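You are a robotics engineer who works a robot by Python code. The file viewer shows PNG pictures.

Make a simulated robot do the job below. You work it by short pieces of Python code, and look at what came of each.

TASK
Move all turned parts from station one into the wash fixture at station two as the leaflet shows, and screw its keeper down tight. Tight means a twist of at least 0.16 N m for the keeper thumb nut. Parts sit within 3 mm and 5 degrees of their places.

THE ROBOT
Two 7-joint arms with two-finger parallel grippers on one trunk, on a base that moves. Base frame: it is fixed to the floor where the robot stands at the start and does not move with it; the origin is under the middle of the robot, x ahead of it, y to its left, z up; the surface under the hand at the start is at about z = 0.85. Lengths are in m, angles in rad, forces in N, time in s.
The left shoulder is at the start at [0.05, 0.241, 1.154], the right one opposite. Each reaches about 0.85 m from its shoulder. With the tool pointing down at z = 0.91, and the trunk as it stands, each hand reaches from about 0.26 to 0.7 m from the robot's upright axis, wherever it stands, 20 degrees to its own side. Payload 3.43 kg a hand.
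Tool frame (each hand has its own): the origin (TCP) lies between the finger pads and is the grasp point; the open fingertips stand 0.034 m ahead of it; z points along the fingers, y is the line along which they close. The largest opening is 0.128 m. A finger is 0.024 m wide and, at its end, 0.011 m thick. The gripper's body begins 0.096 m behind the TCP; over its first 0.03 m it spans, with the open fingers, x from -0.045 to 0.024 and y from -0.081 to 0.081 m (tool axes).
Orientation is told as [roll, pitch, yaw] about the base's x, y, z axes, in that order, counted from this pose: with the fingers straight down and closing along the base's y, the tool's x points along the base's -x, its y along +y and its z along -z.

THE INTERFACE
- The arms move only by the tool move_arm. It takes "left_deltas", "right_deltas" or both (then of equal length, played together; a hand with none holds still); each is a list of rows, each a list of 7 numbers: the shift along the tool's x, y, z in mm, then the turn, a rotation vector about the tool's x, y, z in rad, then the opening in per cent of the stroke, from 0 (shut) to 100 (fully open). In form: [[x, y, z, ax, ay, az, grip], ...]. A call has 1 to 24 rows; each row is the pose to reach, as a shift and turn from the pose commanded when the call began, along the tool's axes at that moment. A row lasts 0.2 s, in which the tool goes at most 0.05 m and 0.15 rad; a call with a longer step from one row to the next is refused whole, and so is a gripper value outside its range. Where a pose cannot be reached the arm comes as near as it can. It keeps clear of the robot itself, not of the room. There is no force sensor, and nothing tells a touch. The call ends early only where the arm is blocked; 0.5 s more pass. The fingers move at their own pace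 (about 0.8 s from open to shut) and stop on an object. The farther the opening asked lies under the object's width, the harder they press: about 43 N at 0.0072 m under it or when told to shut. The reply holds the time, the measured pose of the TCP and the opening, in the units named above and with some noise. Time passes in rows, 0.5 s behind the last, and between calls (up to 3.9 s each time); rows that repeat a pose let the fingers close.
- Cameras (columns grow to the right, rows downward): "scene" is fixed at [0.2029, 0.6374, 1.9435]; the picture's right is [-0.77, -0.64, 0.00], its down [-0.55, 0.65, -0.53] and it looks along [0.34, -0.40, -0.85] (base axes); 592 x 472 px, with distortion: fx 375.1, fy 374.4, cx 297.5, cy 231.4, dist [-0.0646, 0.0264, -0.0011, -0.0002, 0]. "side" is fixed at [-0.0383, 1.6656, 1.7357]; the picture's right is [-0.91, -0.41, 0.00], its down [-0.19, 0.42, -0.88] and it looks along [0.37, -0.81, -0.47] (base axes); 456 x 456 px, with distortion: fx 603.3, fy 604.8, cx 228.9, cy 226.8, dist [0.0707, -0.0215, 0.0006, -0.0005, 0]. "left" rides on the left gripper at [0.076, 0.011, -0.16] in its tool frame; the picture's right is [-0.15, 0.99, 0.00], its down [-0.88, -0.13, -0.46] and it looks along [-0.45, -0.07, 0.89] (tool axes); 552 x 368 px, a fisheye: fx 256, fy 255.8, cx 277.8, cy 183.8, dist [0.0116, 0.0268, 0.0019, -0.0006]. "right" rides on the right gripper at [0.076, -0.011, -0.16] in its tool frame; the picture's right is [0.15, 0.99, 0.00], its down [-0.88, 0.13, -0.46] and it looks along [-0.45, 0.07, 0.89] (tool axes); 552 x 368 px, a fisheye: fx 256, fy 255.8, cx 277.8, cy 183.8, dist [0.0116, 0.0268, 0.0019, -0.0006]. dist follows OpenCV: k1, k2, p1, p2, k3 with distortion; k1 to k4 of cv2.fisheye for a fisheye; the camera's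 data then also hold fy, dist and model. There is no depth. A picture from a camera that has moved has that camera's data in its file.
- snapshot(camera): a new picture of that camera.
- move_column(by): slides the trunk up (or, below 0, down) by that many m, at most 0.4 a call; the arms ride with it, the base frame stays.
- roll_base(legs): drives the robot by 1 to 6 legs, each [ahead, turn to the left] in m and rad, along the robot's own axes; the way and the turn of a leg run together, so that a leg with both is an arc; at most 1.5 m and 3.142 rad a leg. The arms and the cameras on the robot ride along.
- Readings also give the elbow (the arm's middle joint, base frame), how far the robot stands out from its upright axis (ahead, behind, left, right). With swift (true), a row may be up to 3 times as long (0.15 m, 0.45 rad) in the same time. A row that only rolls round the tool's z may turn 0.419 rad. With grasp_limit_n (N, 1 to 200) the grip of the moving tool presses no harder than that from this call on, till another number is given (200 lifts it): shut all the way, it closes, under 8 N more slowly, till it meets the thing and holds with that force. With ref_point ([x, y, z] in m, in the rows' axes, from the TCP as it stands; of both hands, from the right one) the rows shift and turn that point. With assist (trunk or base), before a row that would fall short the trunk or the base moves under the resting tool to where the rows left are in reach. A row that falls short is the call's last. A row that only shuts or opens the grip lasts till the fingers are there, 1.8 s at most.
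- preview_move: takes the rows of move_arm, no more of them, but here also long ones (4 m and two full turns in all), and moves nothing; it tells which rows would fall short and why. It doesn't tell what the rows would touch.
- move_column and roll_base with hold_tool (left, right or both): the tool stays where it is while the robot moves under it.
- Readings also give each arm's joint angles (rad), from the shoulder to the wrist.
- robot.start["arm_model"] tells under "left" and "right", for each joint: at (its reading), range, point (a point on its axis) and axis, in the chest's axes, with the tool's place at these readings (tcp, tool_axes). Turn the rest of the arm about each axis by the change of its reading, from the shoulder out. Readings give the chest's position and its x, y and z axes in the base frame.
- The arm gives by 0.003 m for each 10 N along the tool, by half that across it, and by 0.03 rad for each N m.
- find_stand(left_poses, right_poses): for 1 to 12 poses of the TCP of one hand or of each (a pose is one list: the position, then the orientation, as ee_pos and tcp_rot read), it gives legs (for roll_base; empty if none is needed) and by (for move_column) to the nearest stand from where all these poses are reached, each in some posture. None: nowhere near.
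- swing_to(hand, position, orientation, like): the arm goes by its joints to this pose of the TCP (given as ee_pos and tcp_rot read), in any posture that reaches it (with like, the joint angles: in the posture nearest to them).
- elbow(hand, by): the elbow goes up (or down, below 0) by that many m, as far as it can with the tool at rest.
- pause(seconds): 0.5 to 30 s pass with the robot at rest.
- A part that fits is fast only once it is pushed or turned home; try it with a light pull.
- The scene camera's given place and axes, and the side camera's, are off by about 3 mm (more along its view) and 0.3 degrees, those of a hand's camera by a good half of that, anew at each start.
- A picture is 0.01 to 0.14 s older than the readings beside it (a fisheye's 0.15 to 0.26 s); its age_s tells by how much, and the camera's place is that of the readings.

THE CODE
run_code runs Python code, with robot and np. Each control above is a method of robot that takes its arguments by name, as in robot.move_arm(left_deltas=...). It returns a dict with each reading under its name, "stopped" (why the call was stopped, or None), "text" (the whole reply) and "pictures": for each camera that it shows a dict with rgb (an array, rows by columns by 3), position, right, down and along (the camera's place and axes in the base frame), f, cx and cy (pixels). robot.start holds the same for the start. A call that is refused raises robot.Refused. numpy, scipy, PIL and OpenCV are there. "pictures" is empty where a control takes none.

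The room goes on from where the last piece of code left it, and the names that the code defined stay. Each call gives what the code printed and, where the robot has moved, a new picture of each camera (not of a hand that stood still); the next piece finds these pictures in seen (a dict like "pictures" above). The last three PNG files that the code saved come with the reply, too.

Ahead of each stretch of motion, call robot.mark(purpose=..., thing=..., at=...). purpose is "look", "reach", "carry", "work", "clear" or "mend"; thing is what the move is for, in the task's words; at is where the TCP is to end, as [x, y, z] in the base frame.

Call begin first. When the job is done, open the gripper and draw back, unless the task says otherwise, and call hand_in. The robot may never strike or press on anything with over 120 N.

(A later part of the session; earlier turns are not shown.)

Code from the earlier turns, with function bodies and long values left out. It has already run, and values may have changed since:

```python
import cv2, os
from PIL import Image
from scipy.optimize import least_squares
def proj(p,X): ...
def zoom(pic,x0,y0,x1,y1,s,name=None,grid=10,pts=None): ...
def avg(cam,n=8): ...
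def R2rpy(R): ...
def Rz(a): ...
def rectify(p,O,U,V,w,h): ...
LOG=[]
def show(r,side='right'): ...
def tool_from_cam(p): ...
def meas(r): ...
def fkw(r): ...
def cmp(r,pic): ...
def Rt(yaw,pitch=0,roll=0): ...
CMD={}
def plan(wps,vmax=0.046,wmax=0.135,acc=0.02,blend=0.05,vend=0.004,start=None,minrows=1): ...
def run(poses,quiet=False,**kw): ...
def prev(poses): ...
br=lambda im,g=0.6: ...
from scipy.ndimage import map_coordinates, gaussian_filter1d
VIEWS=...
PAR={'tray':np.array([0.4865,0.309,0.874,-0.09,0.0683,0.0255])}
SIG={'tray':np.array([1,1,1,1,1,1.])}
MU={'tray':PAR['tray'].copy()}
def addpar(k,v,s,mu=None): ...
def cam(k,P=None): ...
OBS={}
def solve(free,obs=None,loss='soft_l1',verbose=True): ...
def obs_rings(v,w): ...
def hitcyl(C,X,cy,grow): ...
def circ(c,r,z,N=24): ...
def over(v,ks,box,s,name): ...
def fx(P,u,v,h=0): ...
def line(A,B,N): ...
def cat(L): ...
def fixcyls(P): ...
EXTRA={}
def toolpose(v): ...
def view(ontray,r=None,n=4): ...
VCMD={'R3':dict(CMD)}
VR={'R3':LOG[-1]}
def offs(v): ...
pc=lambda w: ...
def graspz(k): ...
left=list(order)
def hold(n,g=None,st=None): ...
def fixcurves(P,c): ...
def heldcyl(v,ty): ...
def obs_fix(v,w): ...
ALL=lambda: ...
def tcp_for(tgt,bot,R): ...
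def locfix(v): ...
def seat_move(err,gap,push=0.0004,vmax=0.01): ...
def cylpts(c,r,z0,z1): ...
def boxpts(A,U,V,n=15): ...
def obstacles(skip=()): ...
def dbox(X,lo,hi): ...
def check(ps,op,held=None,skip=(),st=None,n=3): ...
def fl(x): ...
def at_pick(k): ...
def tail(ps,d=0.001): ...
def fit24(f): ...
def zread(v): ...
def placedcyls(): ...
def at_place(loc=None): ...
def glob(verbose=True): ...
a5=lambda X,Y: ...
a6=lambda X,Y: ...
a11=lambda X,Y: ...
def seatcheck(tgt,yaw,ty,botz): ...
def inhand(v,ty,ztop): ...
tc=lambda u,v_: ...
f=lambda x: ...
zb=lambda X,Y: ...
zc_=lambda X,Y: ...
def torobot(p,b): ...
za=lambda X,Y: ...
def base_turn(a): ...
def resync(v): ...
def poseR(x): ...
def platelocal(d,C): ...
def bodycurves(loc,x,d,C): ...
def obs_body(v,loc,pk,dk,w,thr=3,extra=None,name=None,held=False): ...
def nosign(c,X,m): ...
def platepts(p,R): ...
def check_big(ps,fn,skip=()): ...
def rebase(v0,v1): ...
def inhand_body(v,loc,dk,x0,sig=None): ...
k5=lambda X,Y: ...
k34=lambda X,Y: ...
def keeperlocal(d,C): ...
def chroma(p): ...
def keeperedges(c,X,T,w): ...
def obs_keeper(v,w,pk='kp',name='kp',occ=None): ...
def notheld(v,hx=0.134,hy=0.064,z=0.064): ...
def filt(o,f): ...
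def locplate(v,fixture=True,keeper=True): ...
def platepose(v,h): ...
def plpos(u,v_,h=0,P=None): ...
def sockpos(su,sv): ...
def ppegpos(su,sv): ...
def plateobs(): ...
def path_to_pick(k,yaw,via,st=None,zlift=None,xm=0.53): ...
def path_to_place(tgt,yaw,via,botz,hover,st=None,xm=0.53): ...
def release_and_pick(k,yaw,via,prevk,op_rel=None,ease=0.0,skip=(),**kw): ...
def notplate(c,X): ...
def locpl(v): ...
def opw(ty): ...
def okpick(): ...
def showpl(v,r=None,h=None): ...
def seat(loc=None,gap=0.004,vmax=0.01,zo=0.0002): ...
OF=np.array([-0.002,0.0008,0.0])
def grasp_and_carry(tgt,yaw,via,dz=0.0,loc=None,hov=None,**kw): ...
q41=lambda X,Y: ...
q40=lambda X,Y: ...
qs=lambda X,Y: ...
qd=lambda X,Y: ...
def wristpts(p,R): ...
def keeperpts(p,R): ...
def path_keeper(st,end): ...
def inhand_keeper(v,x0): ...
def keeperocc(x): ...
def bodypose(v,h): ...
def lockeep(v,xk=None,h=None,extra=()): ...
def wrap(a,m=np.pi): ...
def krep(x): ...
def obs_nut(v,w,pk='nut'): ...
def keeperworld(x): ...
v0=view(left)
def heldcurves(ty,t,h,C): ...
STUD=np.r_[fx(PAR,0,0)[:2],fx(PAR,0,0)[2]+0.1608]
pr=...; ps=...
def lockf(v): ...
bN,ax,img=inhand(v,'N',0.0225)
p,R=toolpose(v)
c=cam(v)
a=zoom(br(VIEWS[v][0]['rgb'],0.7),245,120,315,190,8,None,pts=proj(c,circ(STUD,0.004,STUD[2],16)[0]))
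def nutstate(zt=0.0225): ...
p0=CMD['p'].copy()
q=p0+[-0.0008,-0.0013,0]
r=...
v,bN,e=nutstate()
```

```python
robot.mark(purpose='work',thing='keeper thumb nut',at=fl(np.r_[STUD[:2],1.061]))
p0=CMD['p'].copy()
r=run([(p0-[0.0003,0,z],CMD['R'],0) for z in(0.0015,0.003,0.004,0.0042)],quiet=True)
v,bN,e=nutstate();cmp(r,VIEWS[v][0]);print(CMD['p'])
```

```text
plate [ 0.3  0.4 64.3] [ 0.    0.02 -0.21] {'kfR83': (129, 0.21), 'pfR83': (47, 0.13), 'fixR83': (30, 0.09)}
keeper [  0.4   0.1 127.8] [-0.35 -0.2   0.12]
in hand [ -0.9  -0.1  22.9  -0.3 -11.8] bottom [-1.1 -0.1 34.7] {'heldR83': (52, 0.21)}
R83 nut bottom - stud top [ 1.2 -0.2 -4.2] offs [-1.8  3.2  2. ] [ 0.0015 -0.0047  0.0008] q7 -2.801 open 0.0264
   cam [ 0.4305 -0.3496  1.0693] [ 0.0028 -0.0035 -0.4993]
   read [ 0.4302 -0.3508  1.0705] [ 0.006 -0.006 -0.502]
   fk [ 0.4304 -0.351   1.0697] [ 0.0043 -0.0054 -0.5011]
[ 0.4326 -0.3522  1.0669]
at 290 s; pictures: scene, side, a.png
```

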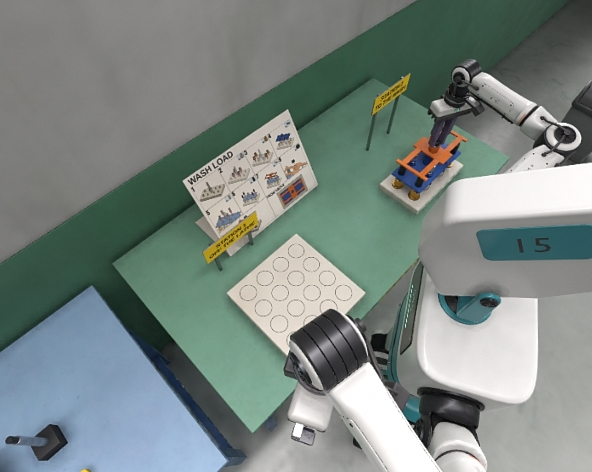

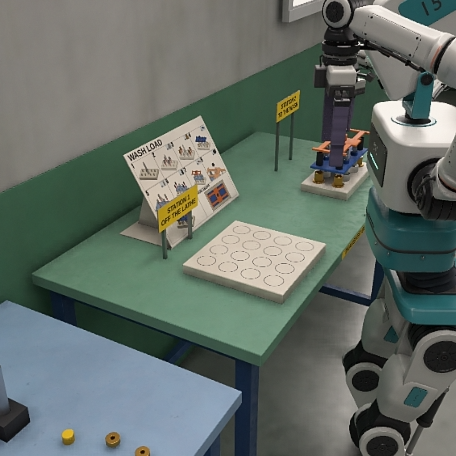

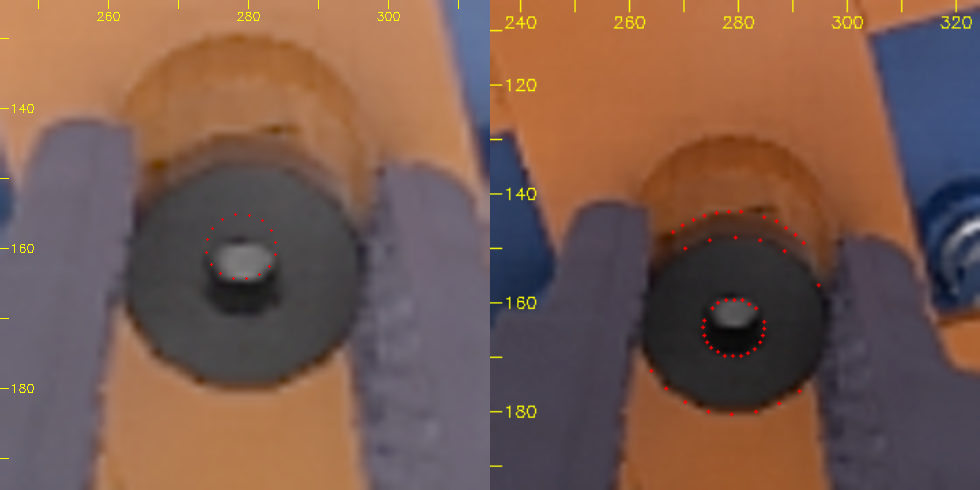

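```python
def roll_rows(total,g,step=0.40):
    n=int(np.ceil(abs(total)/step))+2;w=np.ones(n);w[0]=0.45;w[-1]=0.15;w[-2]=0.6
    th=np.cumsum(w)/w.sum()*total;assert np.abs(np.diff(np.r_[0,th])).max()<0.418;return th
def roll(total,g,pre=(),post=(),**kw):
    """pre/post: lists of (shift in base frame, grip), before/after the roll"""
    rows=[];sh=np.zeros(3)
    for d,gg in pre: sh=sh+np.array(d);rows.append([*fl(CMD['R'].T@sh*1000),0,0,0,float(gg)])
    s=fl(CMD['R'].T@sh*1000)
    rows+=[[*s,0,0,float(t),float(g)] for t in roll_rows(total,g)];gl=g
    for d,gg in post: sh=sh+np.array(d);rows.append([*fl(CMD['R'].T@sh*1000),0,0,float(total),float(gg)]);gl=gg
    r=robot.move_arm(right_deltas=rows,**kw);LOG.append(r)
    CMD['p']=CMD['p']+sh;CMD['R']=CMD['R']@Rz(total);CMD['g']=gl
    if r['stopped']:print('STOPPED',r['text'])
    return r
print(robot.preview_move(right_deltas=[[0,0,0,0,0,float(t),0] for t in roll_rows(5.6,0)])['text'])
z0=zread(v)
r=roll(5.6,0,pre=[([0,0,0.0012],0)],grasp_limit_n=12);show(r)
v,bN,e=nutstate(0.0207);cmp(r,VIEWS[v][0]);print(CMD['p'],R2rpy(CMD['R']),'dz',(zread(v)-z0)*1000)
```

```text
every row is in reach
t 293.9 stopped None pos [0.4306, -0.3498, 1.0682] rot [0.005, -0.005, 0.176] open 0.0265
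  q [0.319, 2.532, -1.255, 1.677, -0.562, 1.049, 2.379] elbow [0.2101, -0.1958, 1.4393] base [0.0619, 0.2139, 0.387] chest [0.0667, 0.2136, 1.206]
plate [ 0.3 -0.1 64.3] [ 0.01  0.01 -1.5 ] {'kfR84': (123, 0.19), 'pfR84': (47, 0.18), 'fixR84': (15, 0.55)}
keeper [  0.3  -1.  127.8] [-0.42  0.28 -1.17]
in hand [-0.4  0.  21.3 -0.6 -6.4] bottom [-0.5  0.  33.1] {'heldR84': (37, 0.26)}
R84 nut bottom - stud top [ 0.7 -0.6 -4.4] offs [-1.9  2.1 -1. ] [ 0.002  -0.0041 -0.003 ] q7 2.379 open 0.0265
   cam [ 0.4303 -0.3508  1.0678] [ 0.0015 -0.0041  0.1796]
   read [ 0.4306 -0.3498  1.0682] [ 0.005 -0.005  0.176]
   fk [ 0.4312 -0.351   1.0678] [ 0.0052 -0.0035  0.178 ]
[ 0.4326 -0.3522  1.0681] [0.     0.     0.1832] dz -1.8909497452090918
at 294 s; pictures: scene, right, side, a.png
```

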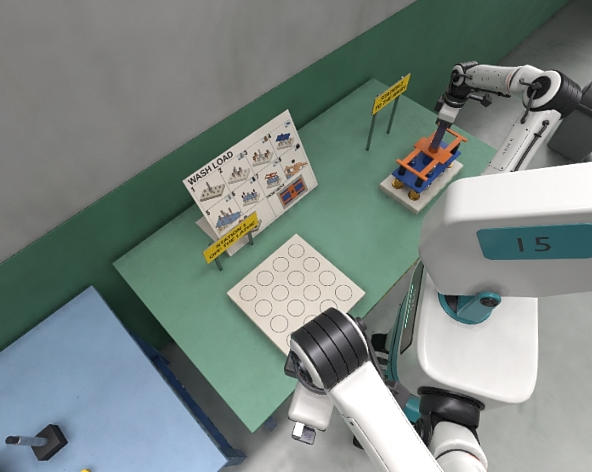

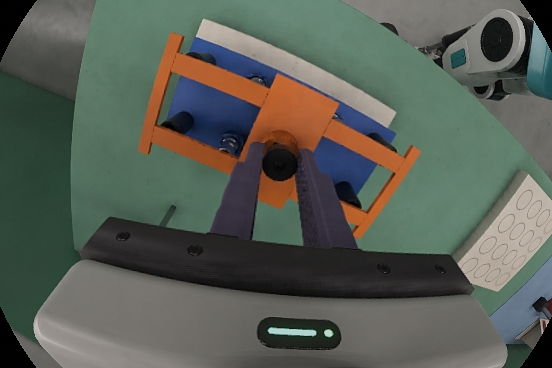

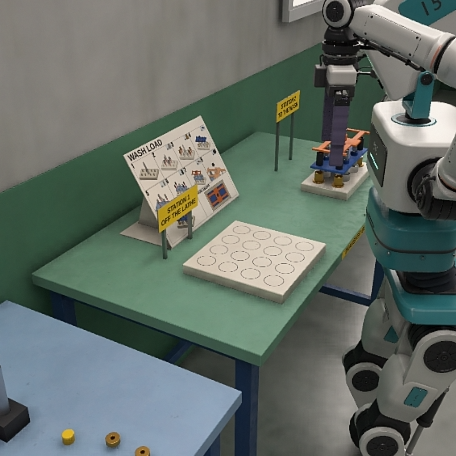

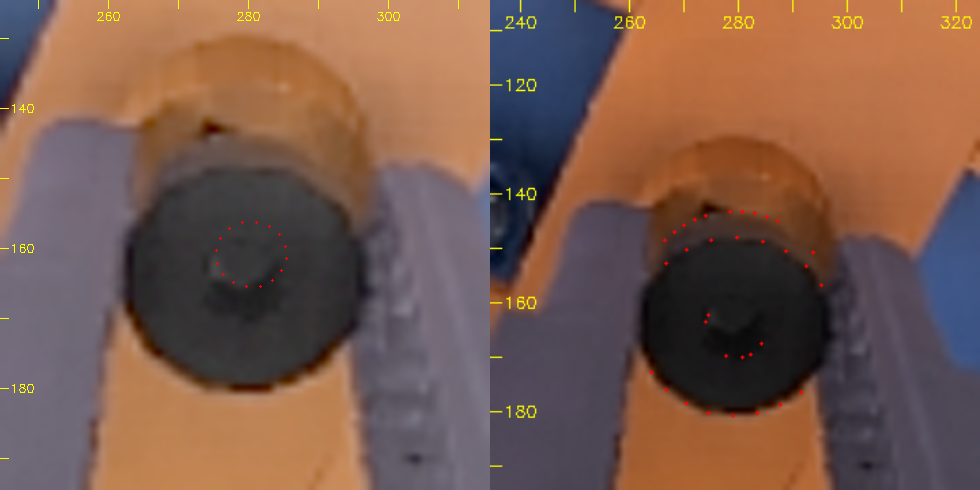

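```python
PAR['tN'][2]=0.014
addpar('nf',[*STUD[:2],1.033],[0.0003,0.0003,0.01])
def nutz(tag='a.png'):
    v=view(left);lockf(v);MU['nf'][:2]=STUD[:2];best=None;z_=PAR['nf'][2]
    for w in(2,1.5,1.0):obs_nut(v,w,pk='nf');e=solve(['nf'],obs=['nf'+v],verbose=0)
    img=over(v,['nf'],(245,125,315,195),6,tag);OBS.pop('nf'+v);p,R=toolpose(v);r=LOG[-1]
    ye=[wrap(R2rpy(Rm)[2]-R2rpy(CMD['R'])[2],2*np.pi) for Rm in(R,tool_from_cam(VIEWS[v][0])[1],meas(r)[1],fkw(r)[1])]
    print(v,'nut gap above hub',round((PAR['nf'][2]-PAR['kf'][2]-PAR['kd'][8])*1000,1),'xy',((PAR['nf'][:2]-STUD[:2])*1000).round(1),e,'| tcp-stud',((p-STUD)*1000).round(1),'offs',(offs(v)[0]*1000).round(1),'zread',round(zread(v),4),'yaw err',np.round(ye,4),'q',r['right_joint angles'],'open',r['right_opening'])
    return v
go=pc(0.038)
r=roll(-5.6,go,pre=[([0,0,0],go)],post=[([0,0,0],go)]);v=nutz()
```

```text
plate [ 1.   0.2 64.3] [-0.   -0.02 -0.38] {'kfR85': (124, 0.2), 'pfR85': (18, 0.44), 'fixR85': (11, 0.57)}
keeper [ -0.3  -0.  128.7] [-0.46 -0.04  1.6 ]
R85 nut gap above hub 6.2 xy [-0.1  0.1] {'nfR85': (54, 0.22)} | tcp-stud [-0.2 -0.8 28.5] offs [-2.2  2.1 -1.2] zread 1.0679 yaw err [0.0041 0.0044 0.004  0.0028] q [1.213, 2.274, -1.192, 1.672, -1.328, 1.644, -2.805] open 0.0375
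at 298 s; pictures: scene, right, side, a.png
```

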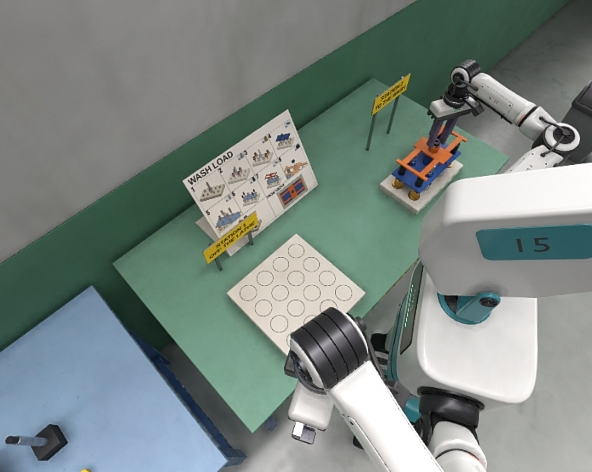

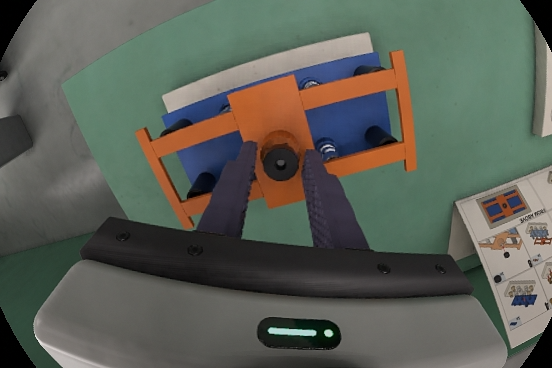

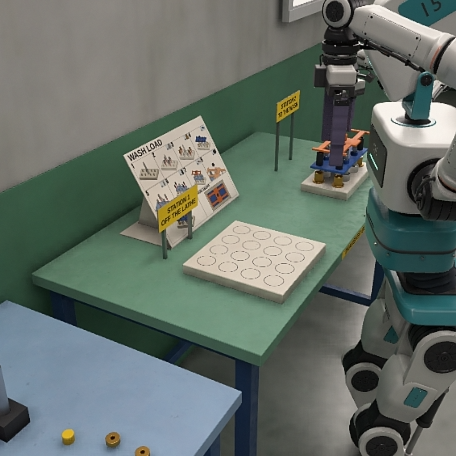

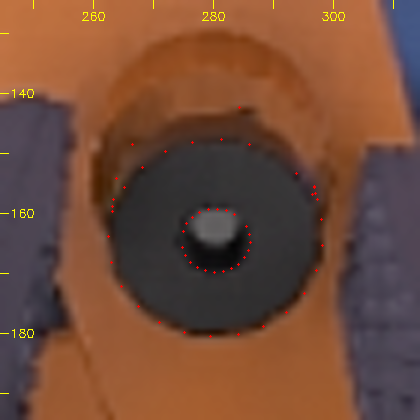

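```python
def lockf(v):
    SIG['v'+v]=np.array([0.001]*3+[0.0015]*3);EXTRA[v]=placedcyls()
    for o in list(OBS):
        if o.startswith('pf') or o.startswith('kf'):OBS.pop(o)
    y0=PAR['fix'][3]+np.pi/2
    PAR['pf']=np.r_[fx(PAR,0,0)+[0.0003,0.0004,0.0643],0,0,y0-0.003];PAR['kf']=np.r_[fx(PAR,0,0)+[0.0003,0,0.128],PAR['kf'][3:5],PAR['kf'][5]-wrap(PAR['kf'][5]-y0)]
    MU['kf']=PAR['kf'].copy();MU['kf'][3:5]=0;SIG['kf']=np.array([0.001,0.001,0.001,0.01,0.01,0.05])
    for w in(4,3,2,1.5,1.2):
        oc=keeperocc(PAR['kf'])
        obs_keeper(v,w,pk='kf',name='kf',occ=lambda c,X:~hitcyl(c['position'],X,(STUD[:2],0.015,1.025,1.05),0.001))
        obs_body(v,platelocal,'pf','pd',min(w,2));filt('pf'+v,oc);obs_fix(v,min(w,2));filt('fix'+v,notplate);filt('fix'+v,oc)
        e=solve(['v'+v,'pf','kf'],verbose=0)
    x=PAR['pf'];print('plate',((x[:3]-fx(PAR,0,0))*1000).round(1),np.degrees([x[3],x[4],x[5]-PAR['fix'][3]-np.pi/2]).round(2),e);krep(PAR['kf'])
Z=[0,0,0]
r=roll(5.6,0,pre=[(Z,0),([0,0,-0.0008],0)],post=[(Z,0),(Z,0)]);v=nutz()
```

```text
plate [ 0.3  0.3 64.4] [-0.01 -0.02 -0.1 ] {'kfR86': (125, 0.17), 'pfR86': (41, 0.15), 'fixR86': (30, 0.11)}
keeper [  0.3  -0.2 127.9] [-0.35  0.22  0.23]
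R86 nut gap above hub 6.4 xy [-0.  0.] {'nfR86': (35, 0.27)} | tcp-stud [ 0.4  0.2 26.2] offs [-1.6  3.1 -2.7] zread 1.0659 yaw err [-0.002  -0.0017 -0.0042 -0.005 ] q [0.354, 2.522, -1.253, 1.682, -0.604, 1.052, 2.407] open 0.0273
at 303 s; pictures: scene, right, side, a.png
```

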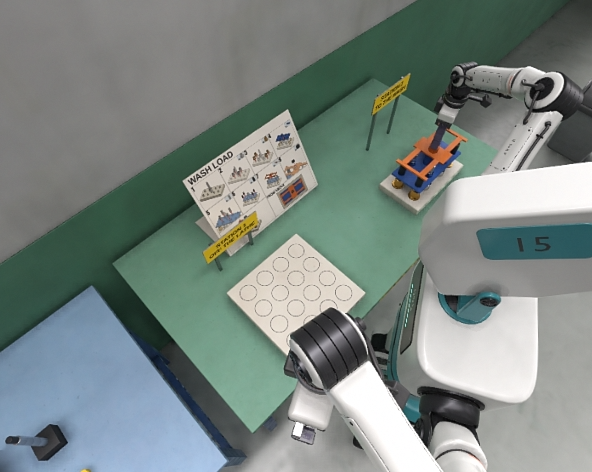

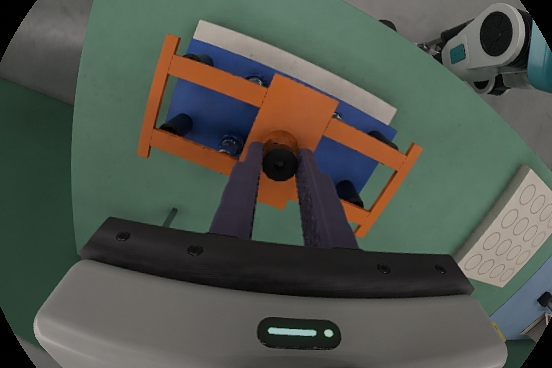

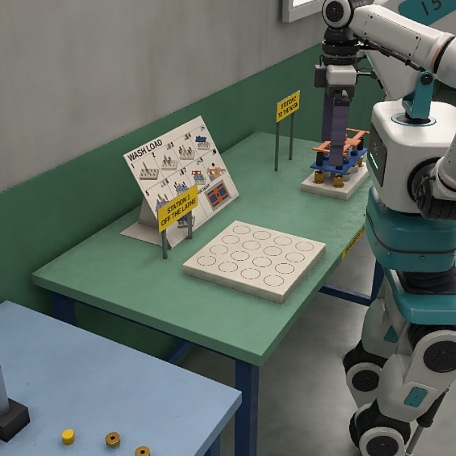

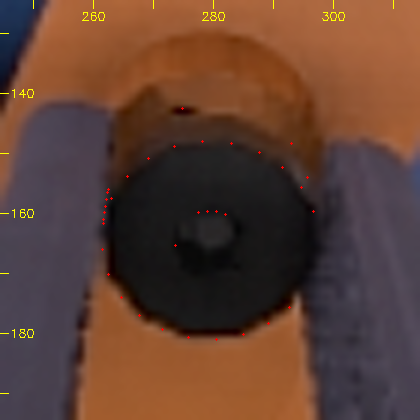

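```python
r=roll(-5.6,go,pre=[(Z,go)],post=[(Z,go),(Z,0)]);v=nutz('b.png');z0=zread(v)
r=roll(5.6,0,pre=[([0,0,-0.0008],0)],post=[(Z,0),(Z,0)]);v=nutz();print('dz',(zread(v)-z0)*1000)
```

```text
plate [ 0.3  0.5 64.4] [-0.   -0.01 -0.14] {'kfR87': (126, 0.25), 'pfR87': (41, 0.13), 'fixR87': (30, 0.06)}
keeper [  0.2   0.1 128.3] [-0.47  0.02  0.22]
R87 nut gap above hub 6.2 xy [-0.1  0.1] {'nfR87': (47, 0.33)} | tcp-stud [ 0.4 -0.  26.5] offs [-1.6  2.8 -2.4] zread 1.0666 yaw err [0.0038 0.0038 0.002  0.0029] q [1.223, 2.272, -1.197, 1.676, -1.335, 1.648, -2.801] open 0.0273
plate [ 0.3  0.4 64.4] [-0.   -0.   -0.23] {'kfR88': (126, 0.21), 'pfR88': (38, 0.16), 'fixR88': (30, 0.07)}
keeper [  0.1  -0.2 128.3] [-0.33  0.15  0.09]
R88 nut gap above hub 4.6 xy [-0.  0.] {'nfR88': (33, 0.32)} | tcp-stud [ 0.3  0.3 25.7] offs [-1.7  3.1 -2.4] zread 1.0652 yaw err [-0.0056 -0.0057 -0.0102 -0.0084] q [0.365, 2.515, -1.246, 1.679, -0.623, 1.065, 2.426] open 0.0268
dz -1.336661907593406
at 312 s; pictures: scene, side, b.png, a.png
```

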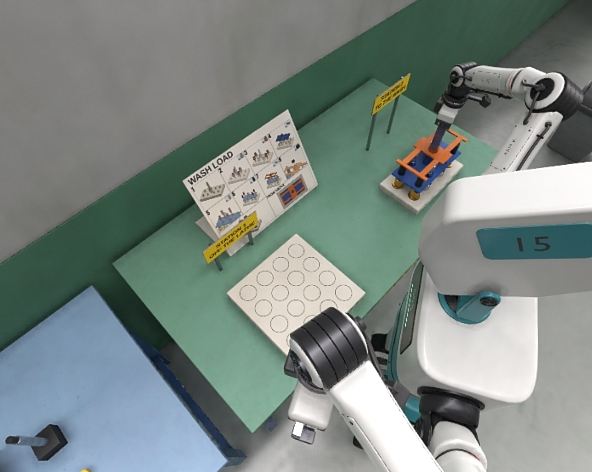

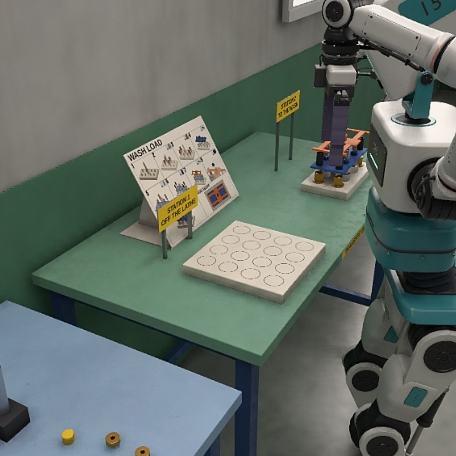

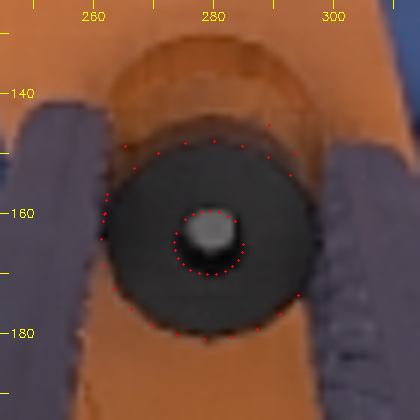

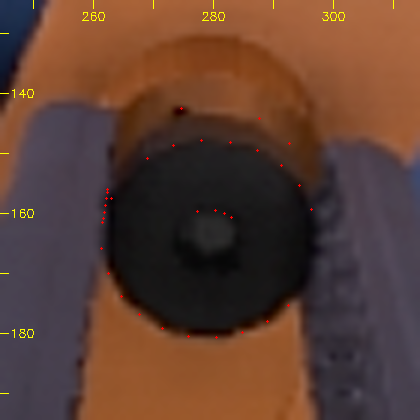

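```python
def stroke(dz=-0.0007,**kw):
    r=roll(-5.6,go,pre=[(Z,go)],post=[(Z,go),(Z,0)],**kw);v=nutz(None);z0=zread(v);a=zoom(br(VIEWS[v][0]['rgb'],0.5),255,135,305,185,8)
    r=roll(5.6,0,pre=[([0,0,dz],0)],post=[(Z,0),(Z,0)]);v=nutz(None);print('dz',(zread(v)-z0)*1000);b=zoom(br(VIEWS[v][0]['rgb'],0.4),255,135,305,185,8)
    c=zoom(avg('scene'),415,130,455,170,10,grid=0);Image.fromarray(np.hstack([a,b,c])).save('a.png');return v
v=stroke()
```

```text
plate [ 0.3  0.5 64.4] [ 0.    0.01 -0.23] {'kfR89': (123, 0.2), 'pfR89': (43, 0.15), 'fixR89': (30, 0.13)}
keeper [  0.3   0.1 128.1] [-0.42 -0.03  0.1 ]
R89 nut gap above hub 5.2 xy [-0.  0.] {'nfR89': (46, 0.29)} | tcp-stud [ 0.5 -0.2 25.6] offs [-1.5  2.6 -2.6] zread 1.0651 yaw err [-0.0019 -0.0023 -0.005  -0.0047] q [1.236, 2.271, -1.204, 1.672, -1.337, 1.649, -2.798] open 0.0271
plate [ 0.3  0.5 64.3] [-0.01 -0.02 -0.12] {'kfR90': (127, 0.2), 'pfR90': (41, 0.13), 'fixR90': (30, 0.14)}
keeper [  0.2  -0.1 128. ] [-0.37  0.16  0.23]
R90 nut gap above hub 4.2 xy [-0.1  0.2] {'nfR90': (35, 0.21)} | tcp-stud [ 0.1  0.5 24.5] offs [-1.8  3.4 -2.9] zread 1.0645 yaw err [-0.0012 -0.0007 -0.0032 -0.0036] q [0.398, 2.512, -1.246, 1.688, -0.656, 1.068, 2.443] open 0.0271
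dz -0.6011501363241134
at 322 s; pictures: scene, side, a.png
```

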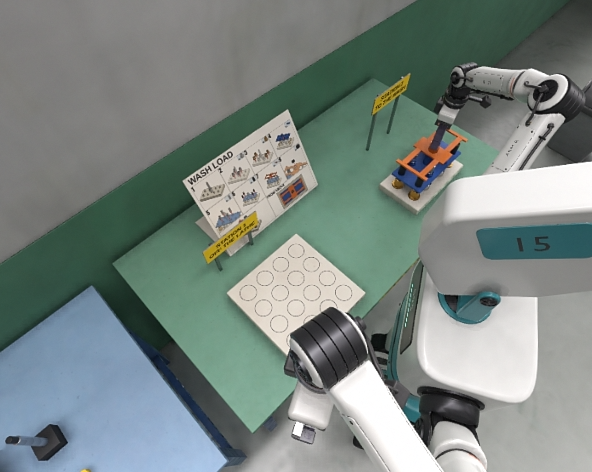

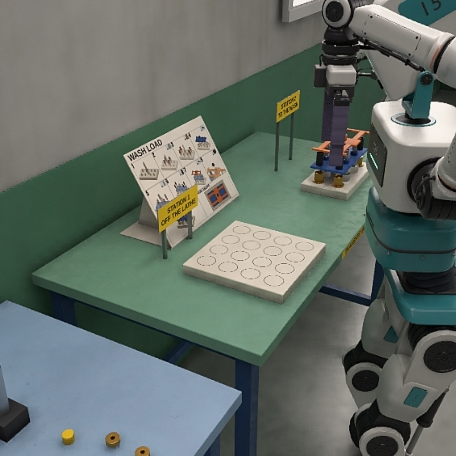

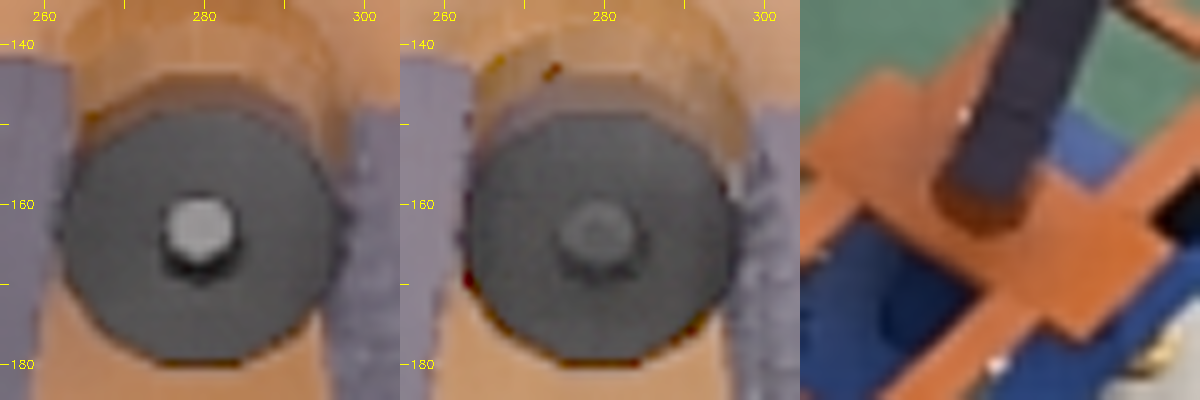

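```python
def stroke(up=0.0,**kw):
    r=roll(-5.6,go,pre=[([0,0,0],go)]+([([0,0,up],go)] if up else []),post=[(Z,go),(Z,0)],**kw);v=nutz(None);z0=zread(v);a=zoom(br(VIEWS[v][0]['rgb'],0.5),255,135,305,185,8)
    r=roll(5.6,0,post=[(Z,0),(Z,0)]);v=nutz(None);print('dz',(zread(v)-z0)*1000);b=zoom(br(VIEWS[v][0]['rgb'],0.4),255,135,305,185,8)
    Image.fromarray(np.hstack([a,b])).save('a.png');return v
v=stroke(0.0006)
```

```text
plate [ 0.2  0.5 64.4] [-0.01 -0.   -0.21] {'kfR91': (124, 0.21), 'pfR91': (41, 0.15), 'fixR91': (30, 0.1)}
keeper [  0.2  -0.  128. ] [-0.37 -0.    0.15]
R91 nut gap above hub 3.8 xy [0. 0.] {'nfR91': (45, 0.22)} | tcp-stud [ 0.1 -0.  25.4] offs [-1.8  2.8 -2.6] zread 1.0652 yaw err [-0.0025 -0.0026 -0.004  -0.0022] q [1.251, 2.267, -1.213, 1.681, -1.353, 1.655, -2.791] open 0.0276
plate [ 0.4  0.3 64.3] [-0.01 -0.01 -0.16] {'kfR92': (127, 0.2), 'pfR92': (41, 0.19), 'fixR92': (30, 0.1)}
keeper [  0.4  -0.3 128.1] [-0.41  0.2   0.1 ]
R92 nut gap above hub 3.8 xy [ 0.1 -0.1] {'nfR92': (40, 0.28)} | tcp-stud [ 0.4 -0.2 26.1] offs [-1.6  2.7 -1.9] zread 1.0657 yaw err [-0.0007 -0.001  -0.0012 -0.0017] q [0.419, 2.501, -1.236, 1.676, -0.679, 1.098, 2.457] open 0.0269
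dz 0.5290511546189869
at 331 s; pictures: scene, side, a.png
```

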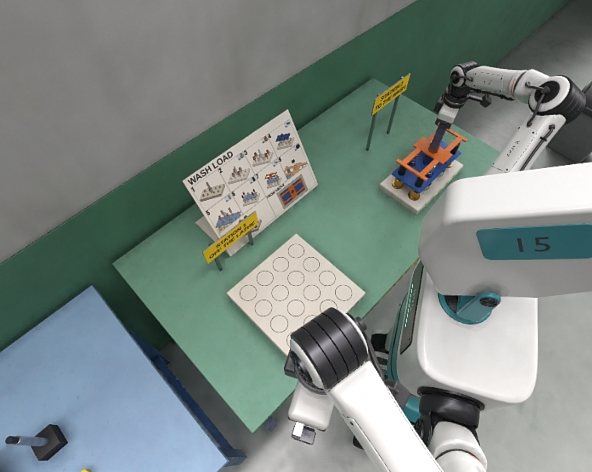

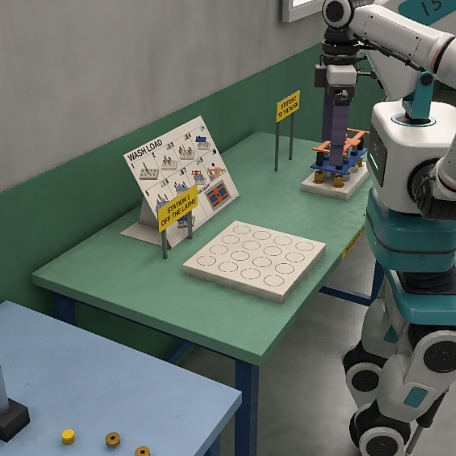

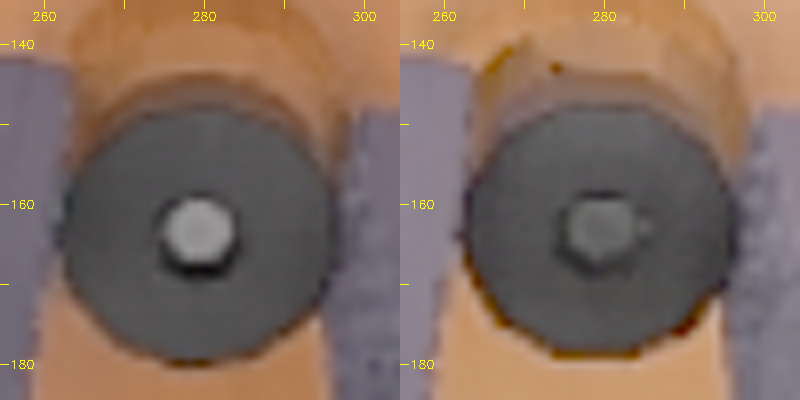

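```python
r=roll(-5.6,go,pre=[(Z,go)],post=[(Z,go),(Z,go)]);v=nutz(None)
def nutimg(v):
    p=VIEWS[v][0];c=cam(v)
    im=rectify(c,np.r_[STUD[:2],STUD[2]]+toolpose(v)[1]@[0.02,-0.02,0],toolpose(v)[1]@[0,0.04,0],toolpose(v)[1]@[-0.04,0,0],240,240)
    return br(im,0.5)
def nutmeas(v):
    p=VIEWS[v][0];im=p['rgb'].astype(float);g=im.mean(-1)
    # stud far edge and nut far outline along the picture column through the stud
    sub=g[158:167,273:286];w=np.maximum(sub-np.percentile(sub,55),0);x=(w.sum(0)*np.arange(273,286)).sum()/w.sum()
    ys=np.arange(163,171,0.1);pr=np.mean([map_coordinates(g,[ys,ys*0+x+d],order=3) for d in(-1,0,1)],0);ye=ys[np.gradient(gaussian_filter1d(pr,3)).argmin()]
    f=im[...,0]-im[...,2];A=np.radians(np.arange(30,151,3));P=[]
    for a in A:
        rr=np.arange(12,21,0.1);pr=map_coordinates(im[...,0],[163+rr*np.sin(a),279.5+rr*np.cos(a)],order=3);k=np.gradient(gaussian_filter1d(pr,3)).argmax();P.append([279.5+rr[k]*np.cos(a),163+rr[k]*np.sin(a)])
    P=np.array(P);fit=least_squares(lambda q:np.hypot((P[:,0]-q[0])/17.6,(P[:,1]-q[1])/16.3)*17-17,[279.5,163.5],loss='soft_l1',f_scale=0.3).x
    return x,ye,fit
SV=['R83','R85','R87','R89','R91',v]
for vv in SV:
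    x,ye,f=nutmeas(vv);print(vv,round(x,2),round(ye,2),f.round(2),'stud far edge - nut centre',round(ye-f[1],2))
Image.fromarray(np.hstack([zoom(br(VIEWS[vv][0]['rgb'],0.5),258,128,302,184,5,grid=0) for vv in SV])).save('a.png')
zoom(avg('scene',12),415,130,455,170,12,'b.png');
```

```text
plate [ 0.3  0.5 64.4] [-0.   0.  -0.2] {'kfR93': (126, 0.22), 'pfR93': (47, 0.15), 'fixR93': (30, 0.07)}
keeper [  0.3   0.1 128.3] [-0.35 -0.08  0.16]
R93 nut gap above hub 4.0 xy [0.  0.2] {'nfR93': (46, 0.21)} | tcp-stud [ 0.3 -0.5 26.2] offs [-1.7  2.3 -1.8] zread 1.0658 yaw err [0.0043 0.0045 0.001  0.0022] q [1.251, 2.269, -1.206, 1.681, -1.353, 1.658, -2.796] open 0.0379
R83 279.47 164.5 [279.3  164.19] stud far edge - nut centre 0.31
R85 280.35 165.0 [280.27 164.47] stud far edge - nut centre 0.53
R87 279.85 165.7 [279.71 164.85] stud far edge - nut centre 0.85
R89 279.58 166.5 [279.42 164.64] stud far edge - nut centre 1.86
R91 279.5 166.9 [279.29 164.35] stud far edge - nut centre 2.55
R93 280.28 165.9 [280.09 163.5 ] stud far edge - nut centre 2.4
at 336 s; pictures: scene, right, side, a.png, b.png
```

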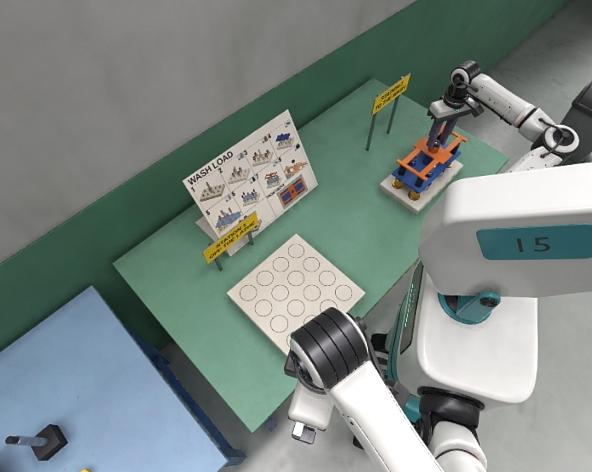

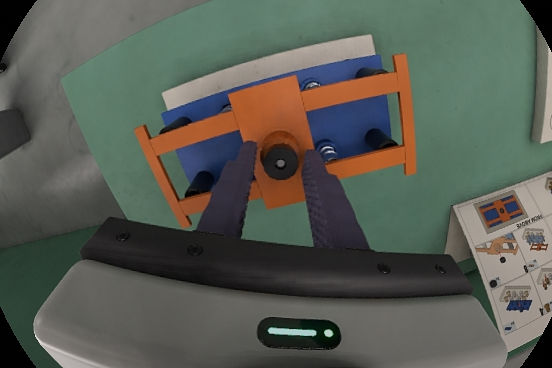

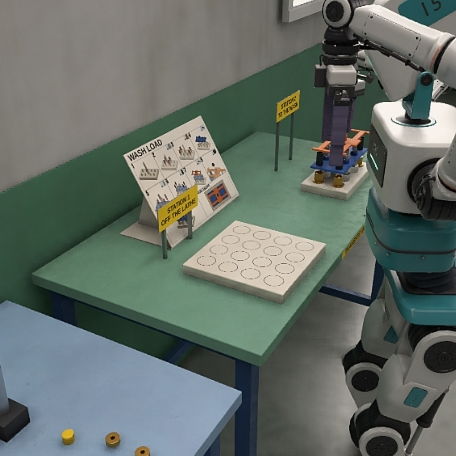

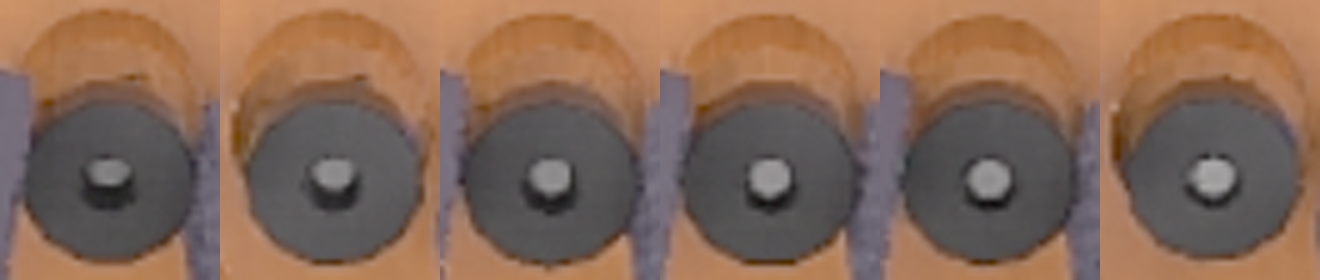

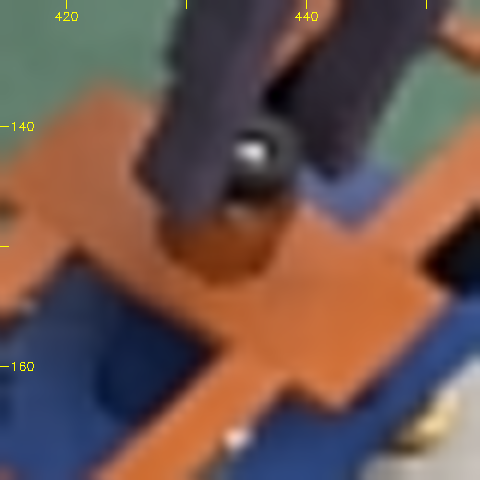

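```python
def yawerr():
    v=view(left);lockf_quiet(v);p,R=toolpose(v);r=LOG[-1]
    ye=np.array([wrap(R2rpy(Rm)[2]-R2rpy(CMD['R'])[2],2*np.pi) for Rm in(R,meas(r)[1],fkw(r)[1])])
    print(v,'t',r['time_s'],'yaw err',ye.round(4),'mean',ye.mean().round(4),'open',r['right_opening'],'keeper yaw',np.degrees(wrap(PAR['kf'][5]-PAR['fix'][3]-np.pi/2)).round(2),'plate',np.degrees(PAR['pf'][5]-PAR['fix'][3]-np.pi/2).round(2),'nut angle',nutangle(v))
    return v
import io,contextlib
def lockf_quiet(v):
    with contextlib.redirect_stdout(io.StringIO()):lockf(v)
def nutangle(v):
    c=cam(v);z=STUD[2]+0.0035;p,R=toolpose(v);yaw=R2rpy(R)[2];A=yaw+np.radians(np.arange(-66,67,1.5));rr=np.arange(0.0105,0.0165,0.00005);rad=[]
    im=VIEWS[v][0]['rgb'][...,0].astype(float)
    for a in A:
        uv=proj(c,np.c_[STUD[0]+rr*np.cos(a),STUD[1]+rr*np.sin(a),z+0*rr]);pr=map_coordinates(im,[uv[:,1],uv[:,0]],order=3);rad.append(rr[np.gradient(gaussian_filter1d(pr,4)).argmax()])
    rad=np.array(rad);M=np.c_[np.ones_like(A),np.cos(A),np.sin(A),np.cos(2*A),np.sin(2*A),np.cos(12*A),np.sin(12*A)];k=np.linalg.lstsq(M,rad,rcond=None)[0]
    return round(float(np.degrees(np.arctan2(k[6],k[5])/12)%30),1),round(float(np.hypot(k[5],k[6])*1000),2)
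for vv in['R83','R85','R86','R87','R88','R89','R90','R91','R92','R93']:print(vv,nutangle(vv),end='; ')
print()
def twist(a,n=3,**kw):
    r=robot.move_arm(right_deltas=[[0,0,0,0,0,float(a*(i+1)/n),0] for i in range(n)],**kw);LOG.append(r);CMD['R']=CMD['R']@Rz(a);CMD['g']=0
    if r['stopped']:print('STOPPED',r['text'])
r=run(hold(1,0),quiet=True,grasp_limit_n=22);v=yawerr()
for i in range(3):
    twist(0.12);v=yawerr()
```

```text
R83 (23.4, 0.13); R85 (5.1, 0.03); R86 (6.6, 0.06); R87 (12.6, 0.15); R88 (25.0, 0.15); R89 (24.9, 0.1); R90 (4.9, 0.11); R91 (5.3, 0.13); R92 (0.6, 0.22); R93 (1.7, 0.17); 
R94 t 336.7 yaw err [0.0046 0.001  0.0005] mean 0.002 open 0.0273 keeper yaw 0.3 plate -0.07 nut angle (0.0, 0.2)
R95 t 337.6 yaw err [0.0089 0.007  0.0055] mean 0.0071 open 0.0273 keeper yaw -1.27 plate -1.58 nut angle (29.0, 0.16)
R96 t 338.8 yaw err [ 0.0023  0.     -0.0002] mean 0.0007 open 0.0266 keeper yaw 0.17 plate -0.17 nut angle (1.5, 0.19)
R97 t 339.7 yaw err [0.0142 0.01   0.0097] mean 0.0113 open 0.0265 keeper yaw -1.24 plate -1.51 nut angle (25.4, 0.24)
at 340 s; pictures: scene, right, side
```

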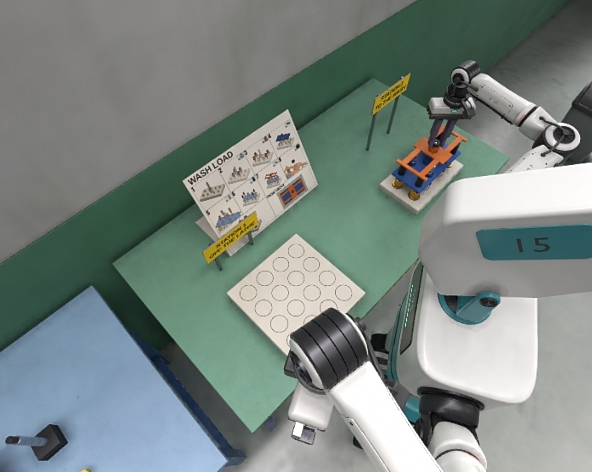

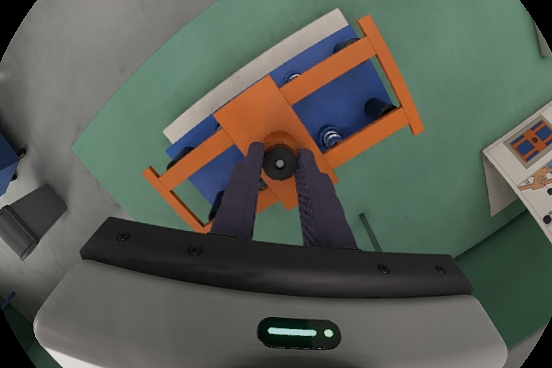

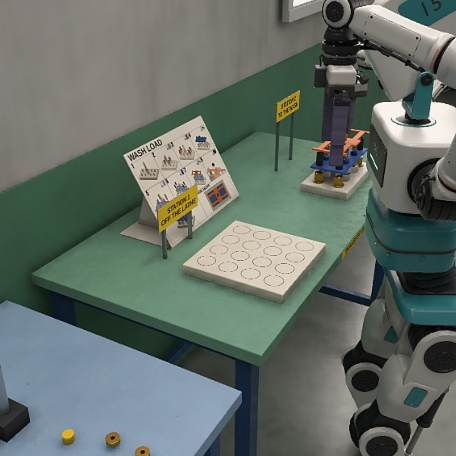

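```python
def twist(a,n=2,h=2,**kw):
    r=robot.move_arm(right_deltas=[[0,0,0,0,0,float(a*min(i+1,n)/n),0] for i in range(n+h)],**kw);LOG.append(r);CMD['R']=CMD['R']@Rz(a);CMD['g']=0
    if r['stopped']:print('STOPPED',r['text'])
for i in range(2):
    twist(0.07);v=yawerr()
```

```text
R98 t 340.5 yaw err [0.0087 0.01   0.0091] mean 0.0093 open 0.0265 keeper yaw 0.1 plate -0.23 nut angle (27.2, 0.18)
R99 t 341.4 yaw err [0.0065 0.003  0.0034] mean 0.0043 open 0.0266 keeper yaw 0.06 plate -0.3 nut angle (24.9, 0.18)
at 341 s; pictures: scene, right, side
```

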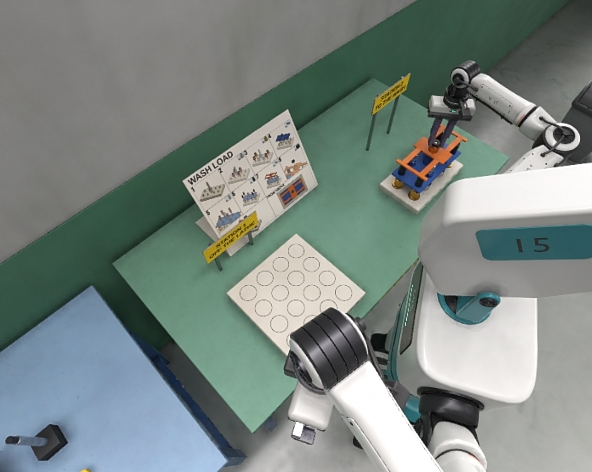

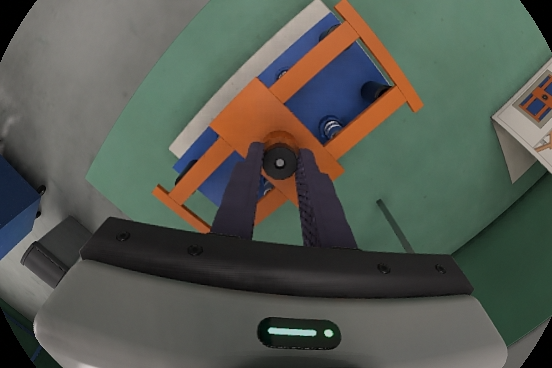

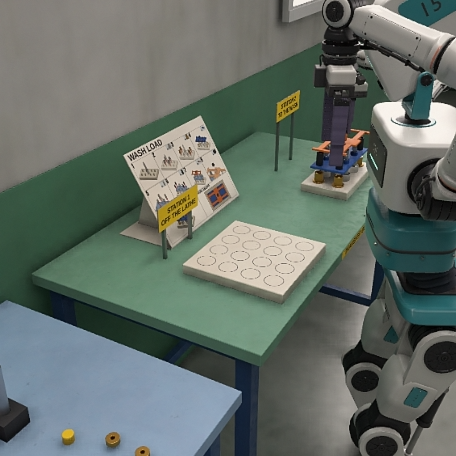

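```python
for i in range(3):
    twist(0.1);v=yawerr()
```

```text
R100 t 342.3 yaw err [0.005  0.006  0.0022] mean 0.0044 open 0.027 keeper yaw 0.03 plate -0.32 nut angle (23.4, 0.18)
R101 t 343.2 yaw err [0.005  0.001  0.0011] mean 0.0024 open 0.027 keeper yaw -0.15 plate -0.49 nut angle (22.4, 0.21)
R102 t 344.1 yaw err [ 0.0015  0.     -0.0016] mean -0.0 open 0.027 keeper yaw -0.0 plate -0.35 nut angle (21.5, 0.15)
at 344 s; pictures: scene, right, side
```

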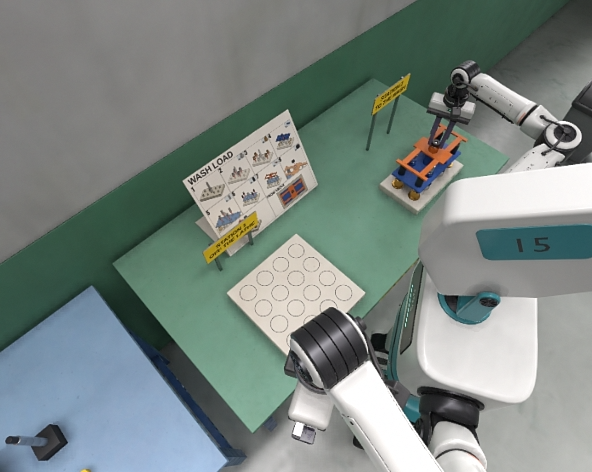

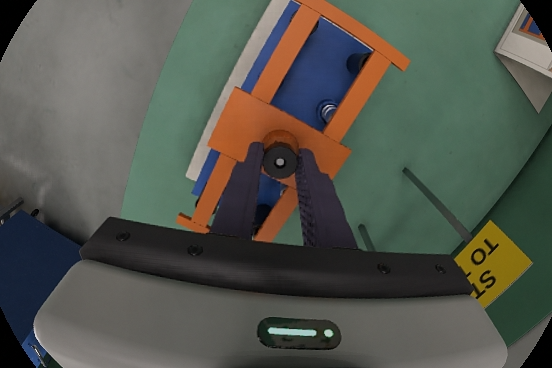

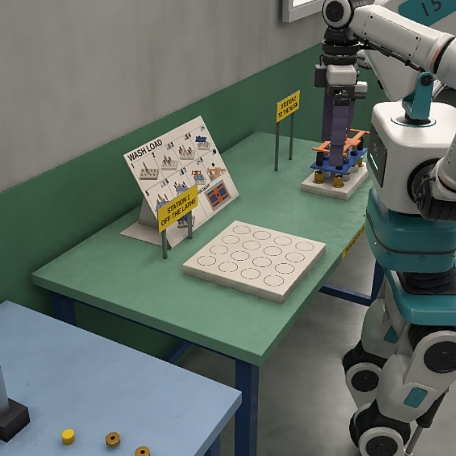

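```python
twist(0.1,grasp_limit_n=200);v=yawerr()
for i in range(4):
    twist(0.1);v=yawerr()
```

```text
R103 t 345.0 yaw err [ 0.0024  0.     -0.0004] mean 0.0006 open 0.0265 keeper yaw -0.35 plate -0.67 nut angle (20.2, 0.52)
R104 t 345.9 yaw err [0.0131 0.009  0.0085] mean 0.0102 open 0.0265 keeper yaw -0.07 plate -0.47 nut angle (26.3, 0.21)
R105 t 346.8 yaw err [0.0127 0.01   0.0091] mean 0.0106 open 0.0266 keeper yaw 0.16 plate -0.14 nut angle (28.3, 0.08)
R106 t 347.7 yaw err [0.0099 0.01   0.0097] mean 0.0099 open 0.0269 keeper yaw 0.14 plate -0.44 nut angle (2.9, 0.39)
R107 t 348.6 yaw err [0.0053 0.002  0.0033] mean 0.0036 open 0.0265 keeper yaw -0.14 plate 0.18 nut angle (23.1, 0.19)
at 349 s; pictures: scene, right, side
```

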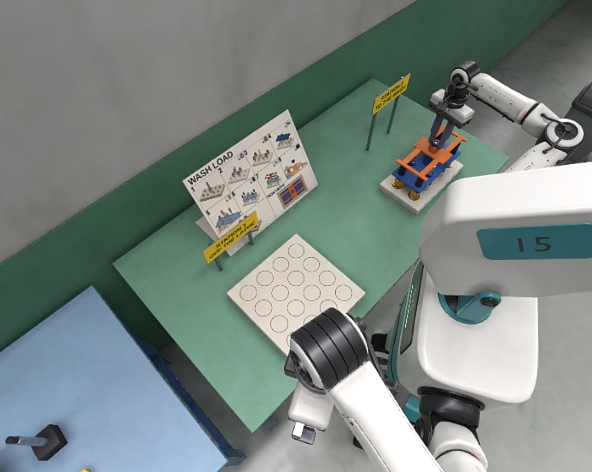

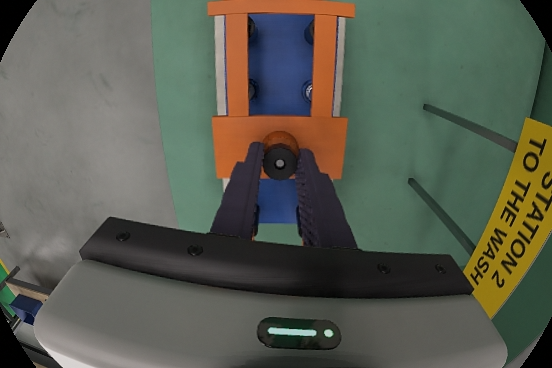

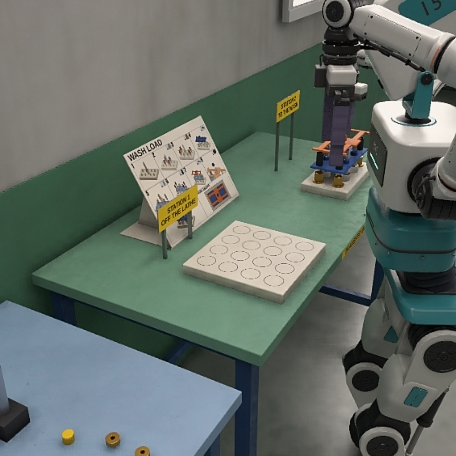

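```python
def nutworld(v,n=260):
    c=cam(v);z=STUD[2]+0.0035
    return br(rectify(c,[STUD[0]+0.018,STUD[1]+0.018,z],[0,-0.036,0],[-0.036,0,0],n,n),0.55).copy()
L=[]
for i in range(93,108):
    im=nutworld('R%d'%i);cv2.putText(im,str(i),(3,14),0,.5,(255,255,0),1)
    for a in np.radians(np.arange(0,360,30)):cv2.circle(im,(int(130-108*np.sin(a)),int(130-108*np.cos(a))),1,(0,255,0),-1)
    L.append(im)
Image.fromarray(np.vstack([np.hstack(L[i:i+5]) for i in(0,5,10)])).save('a.png')
for i in range(94,108):
    r=VR['R%d'%i];print(i,round(R2rpy(VCMD['R%d'%i]['R'])[2],3),r['right_joint angles'],r['right_opening'])
```

```text
94 -0.5 [1.25, 2.271, -1.206, 1.681, -1.351, 1.656, -2.796] 0.0273
95 -0.62 [1.239, 2.278, -1.206, 1.684, -1.342, 1.648, -2.684] 0.0273
96 -0.74 [1.222, 2.276, -1.203, 1.679, -1.333, 1.639, -2.56] 0.0266
97 -0.86 [1.21, 2.278, -1.203, 1.674, -1.323, 1.632, -2.456] 0.0265
98 -0.93 [1.201, 2.281, -1.201, 1.681, -1.323, 1.623, -2.381] 0.0265
99 -1.0 [1.211, 2.278, -1.199, 1.676, -1.326, 1.632, -2.307] 0.0266
100 -1.1 [1.199, 2.283, -1.197, 1.682, -1.323, 1.621, -2.204] 0.027
101 -1.2 [1.189, 2.285, -1.197, 1.676, -1.312, 1.614, -2.11] 0.027
102 -1.3 [1.175, 2.286, -1.196, 1.677, -1.307, 1.606, -2.007] 0.027
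103 -1.4 [1.161, 2.29, -1.194, 1.679, -1.3, 1.597, -1.909] 0.0265
104 -1.5 [1.148, 2.295, -1.192, 1.684, -1.295, 1.588, -1.817] 0.0265
105 -1.6 [1.138, 2.299, -1.192, 1.682, -1.283, 1.58, -1.723] 0.0266
106 -1.7 [1.154, 2.295, -1.199, 1.684, -1.293, 1.585, -1.62] 0.0269
107 -1.8 [1.138, 2.297, -1.197, 1.684, -1.286, 1.574, -1.515] 0.0265
at 349 s; pictures: a.png
```

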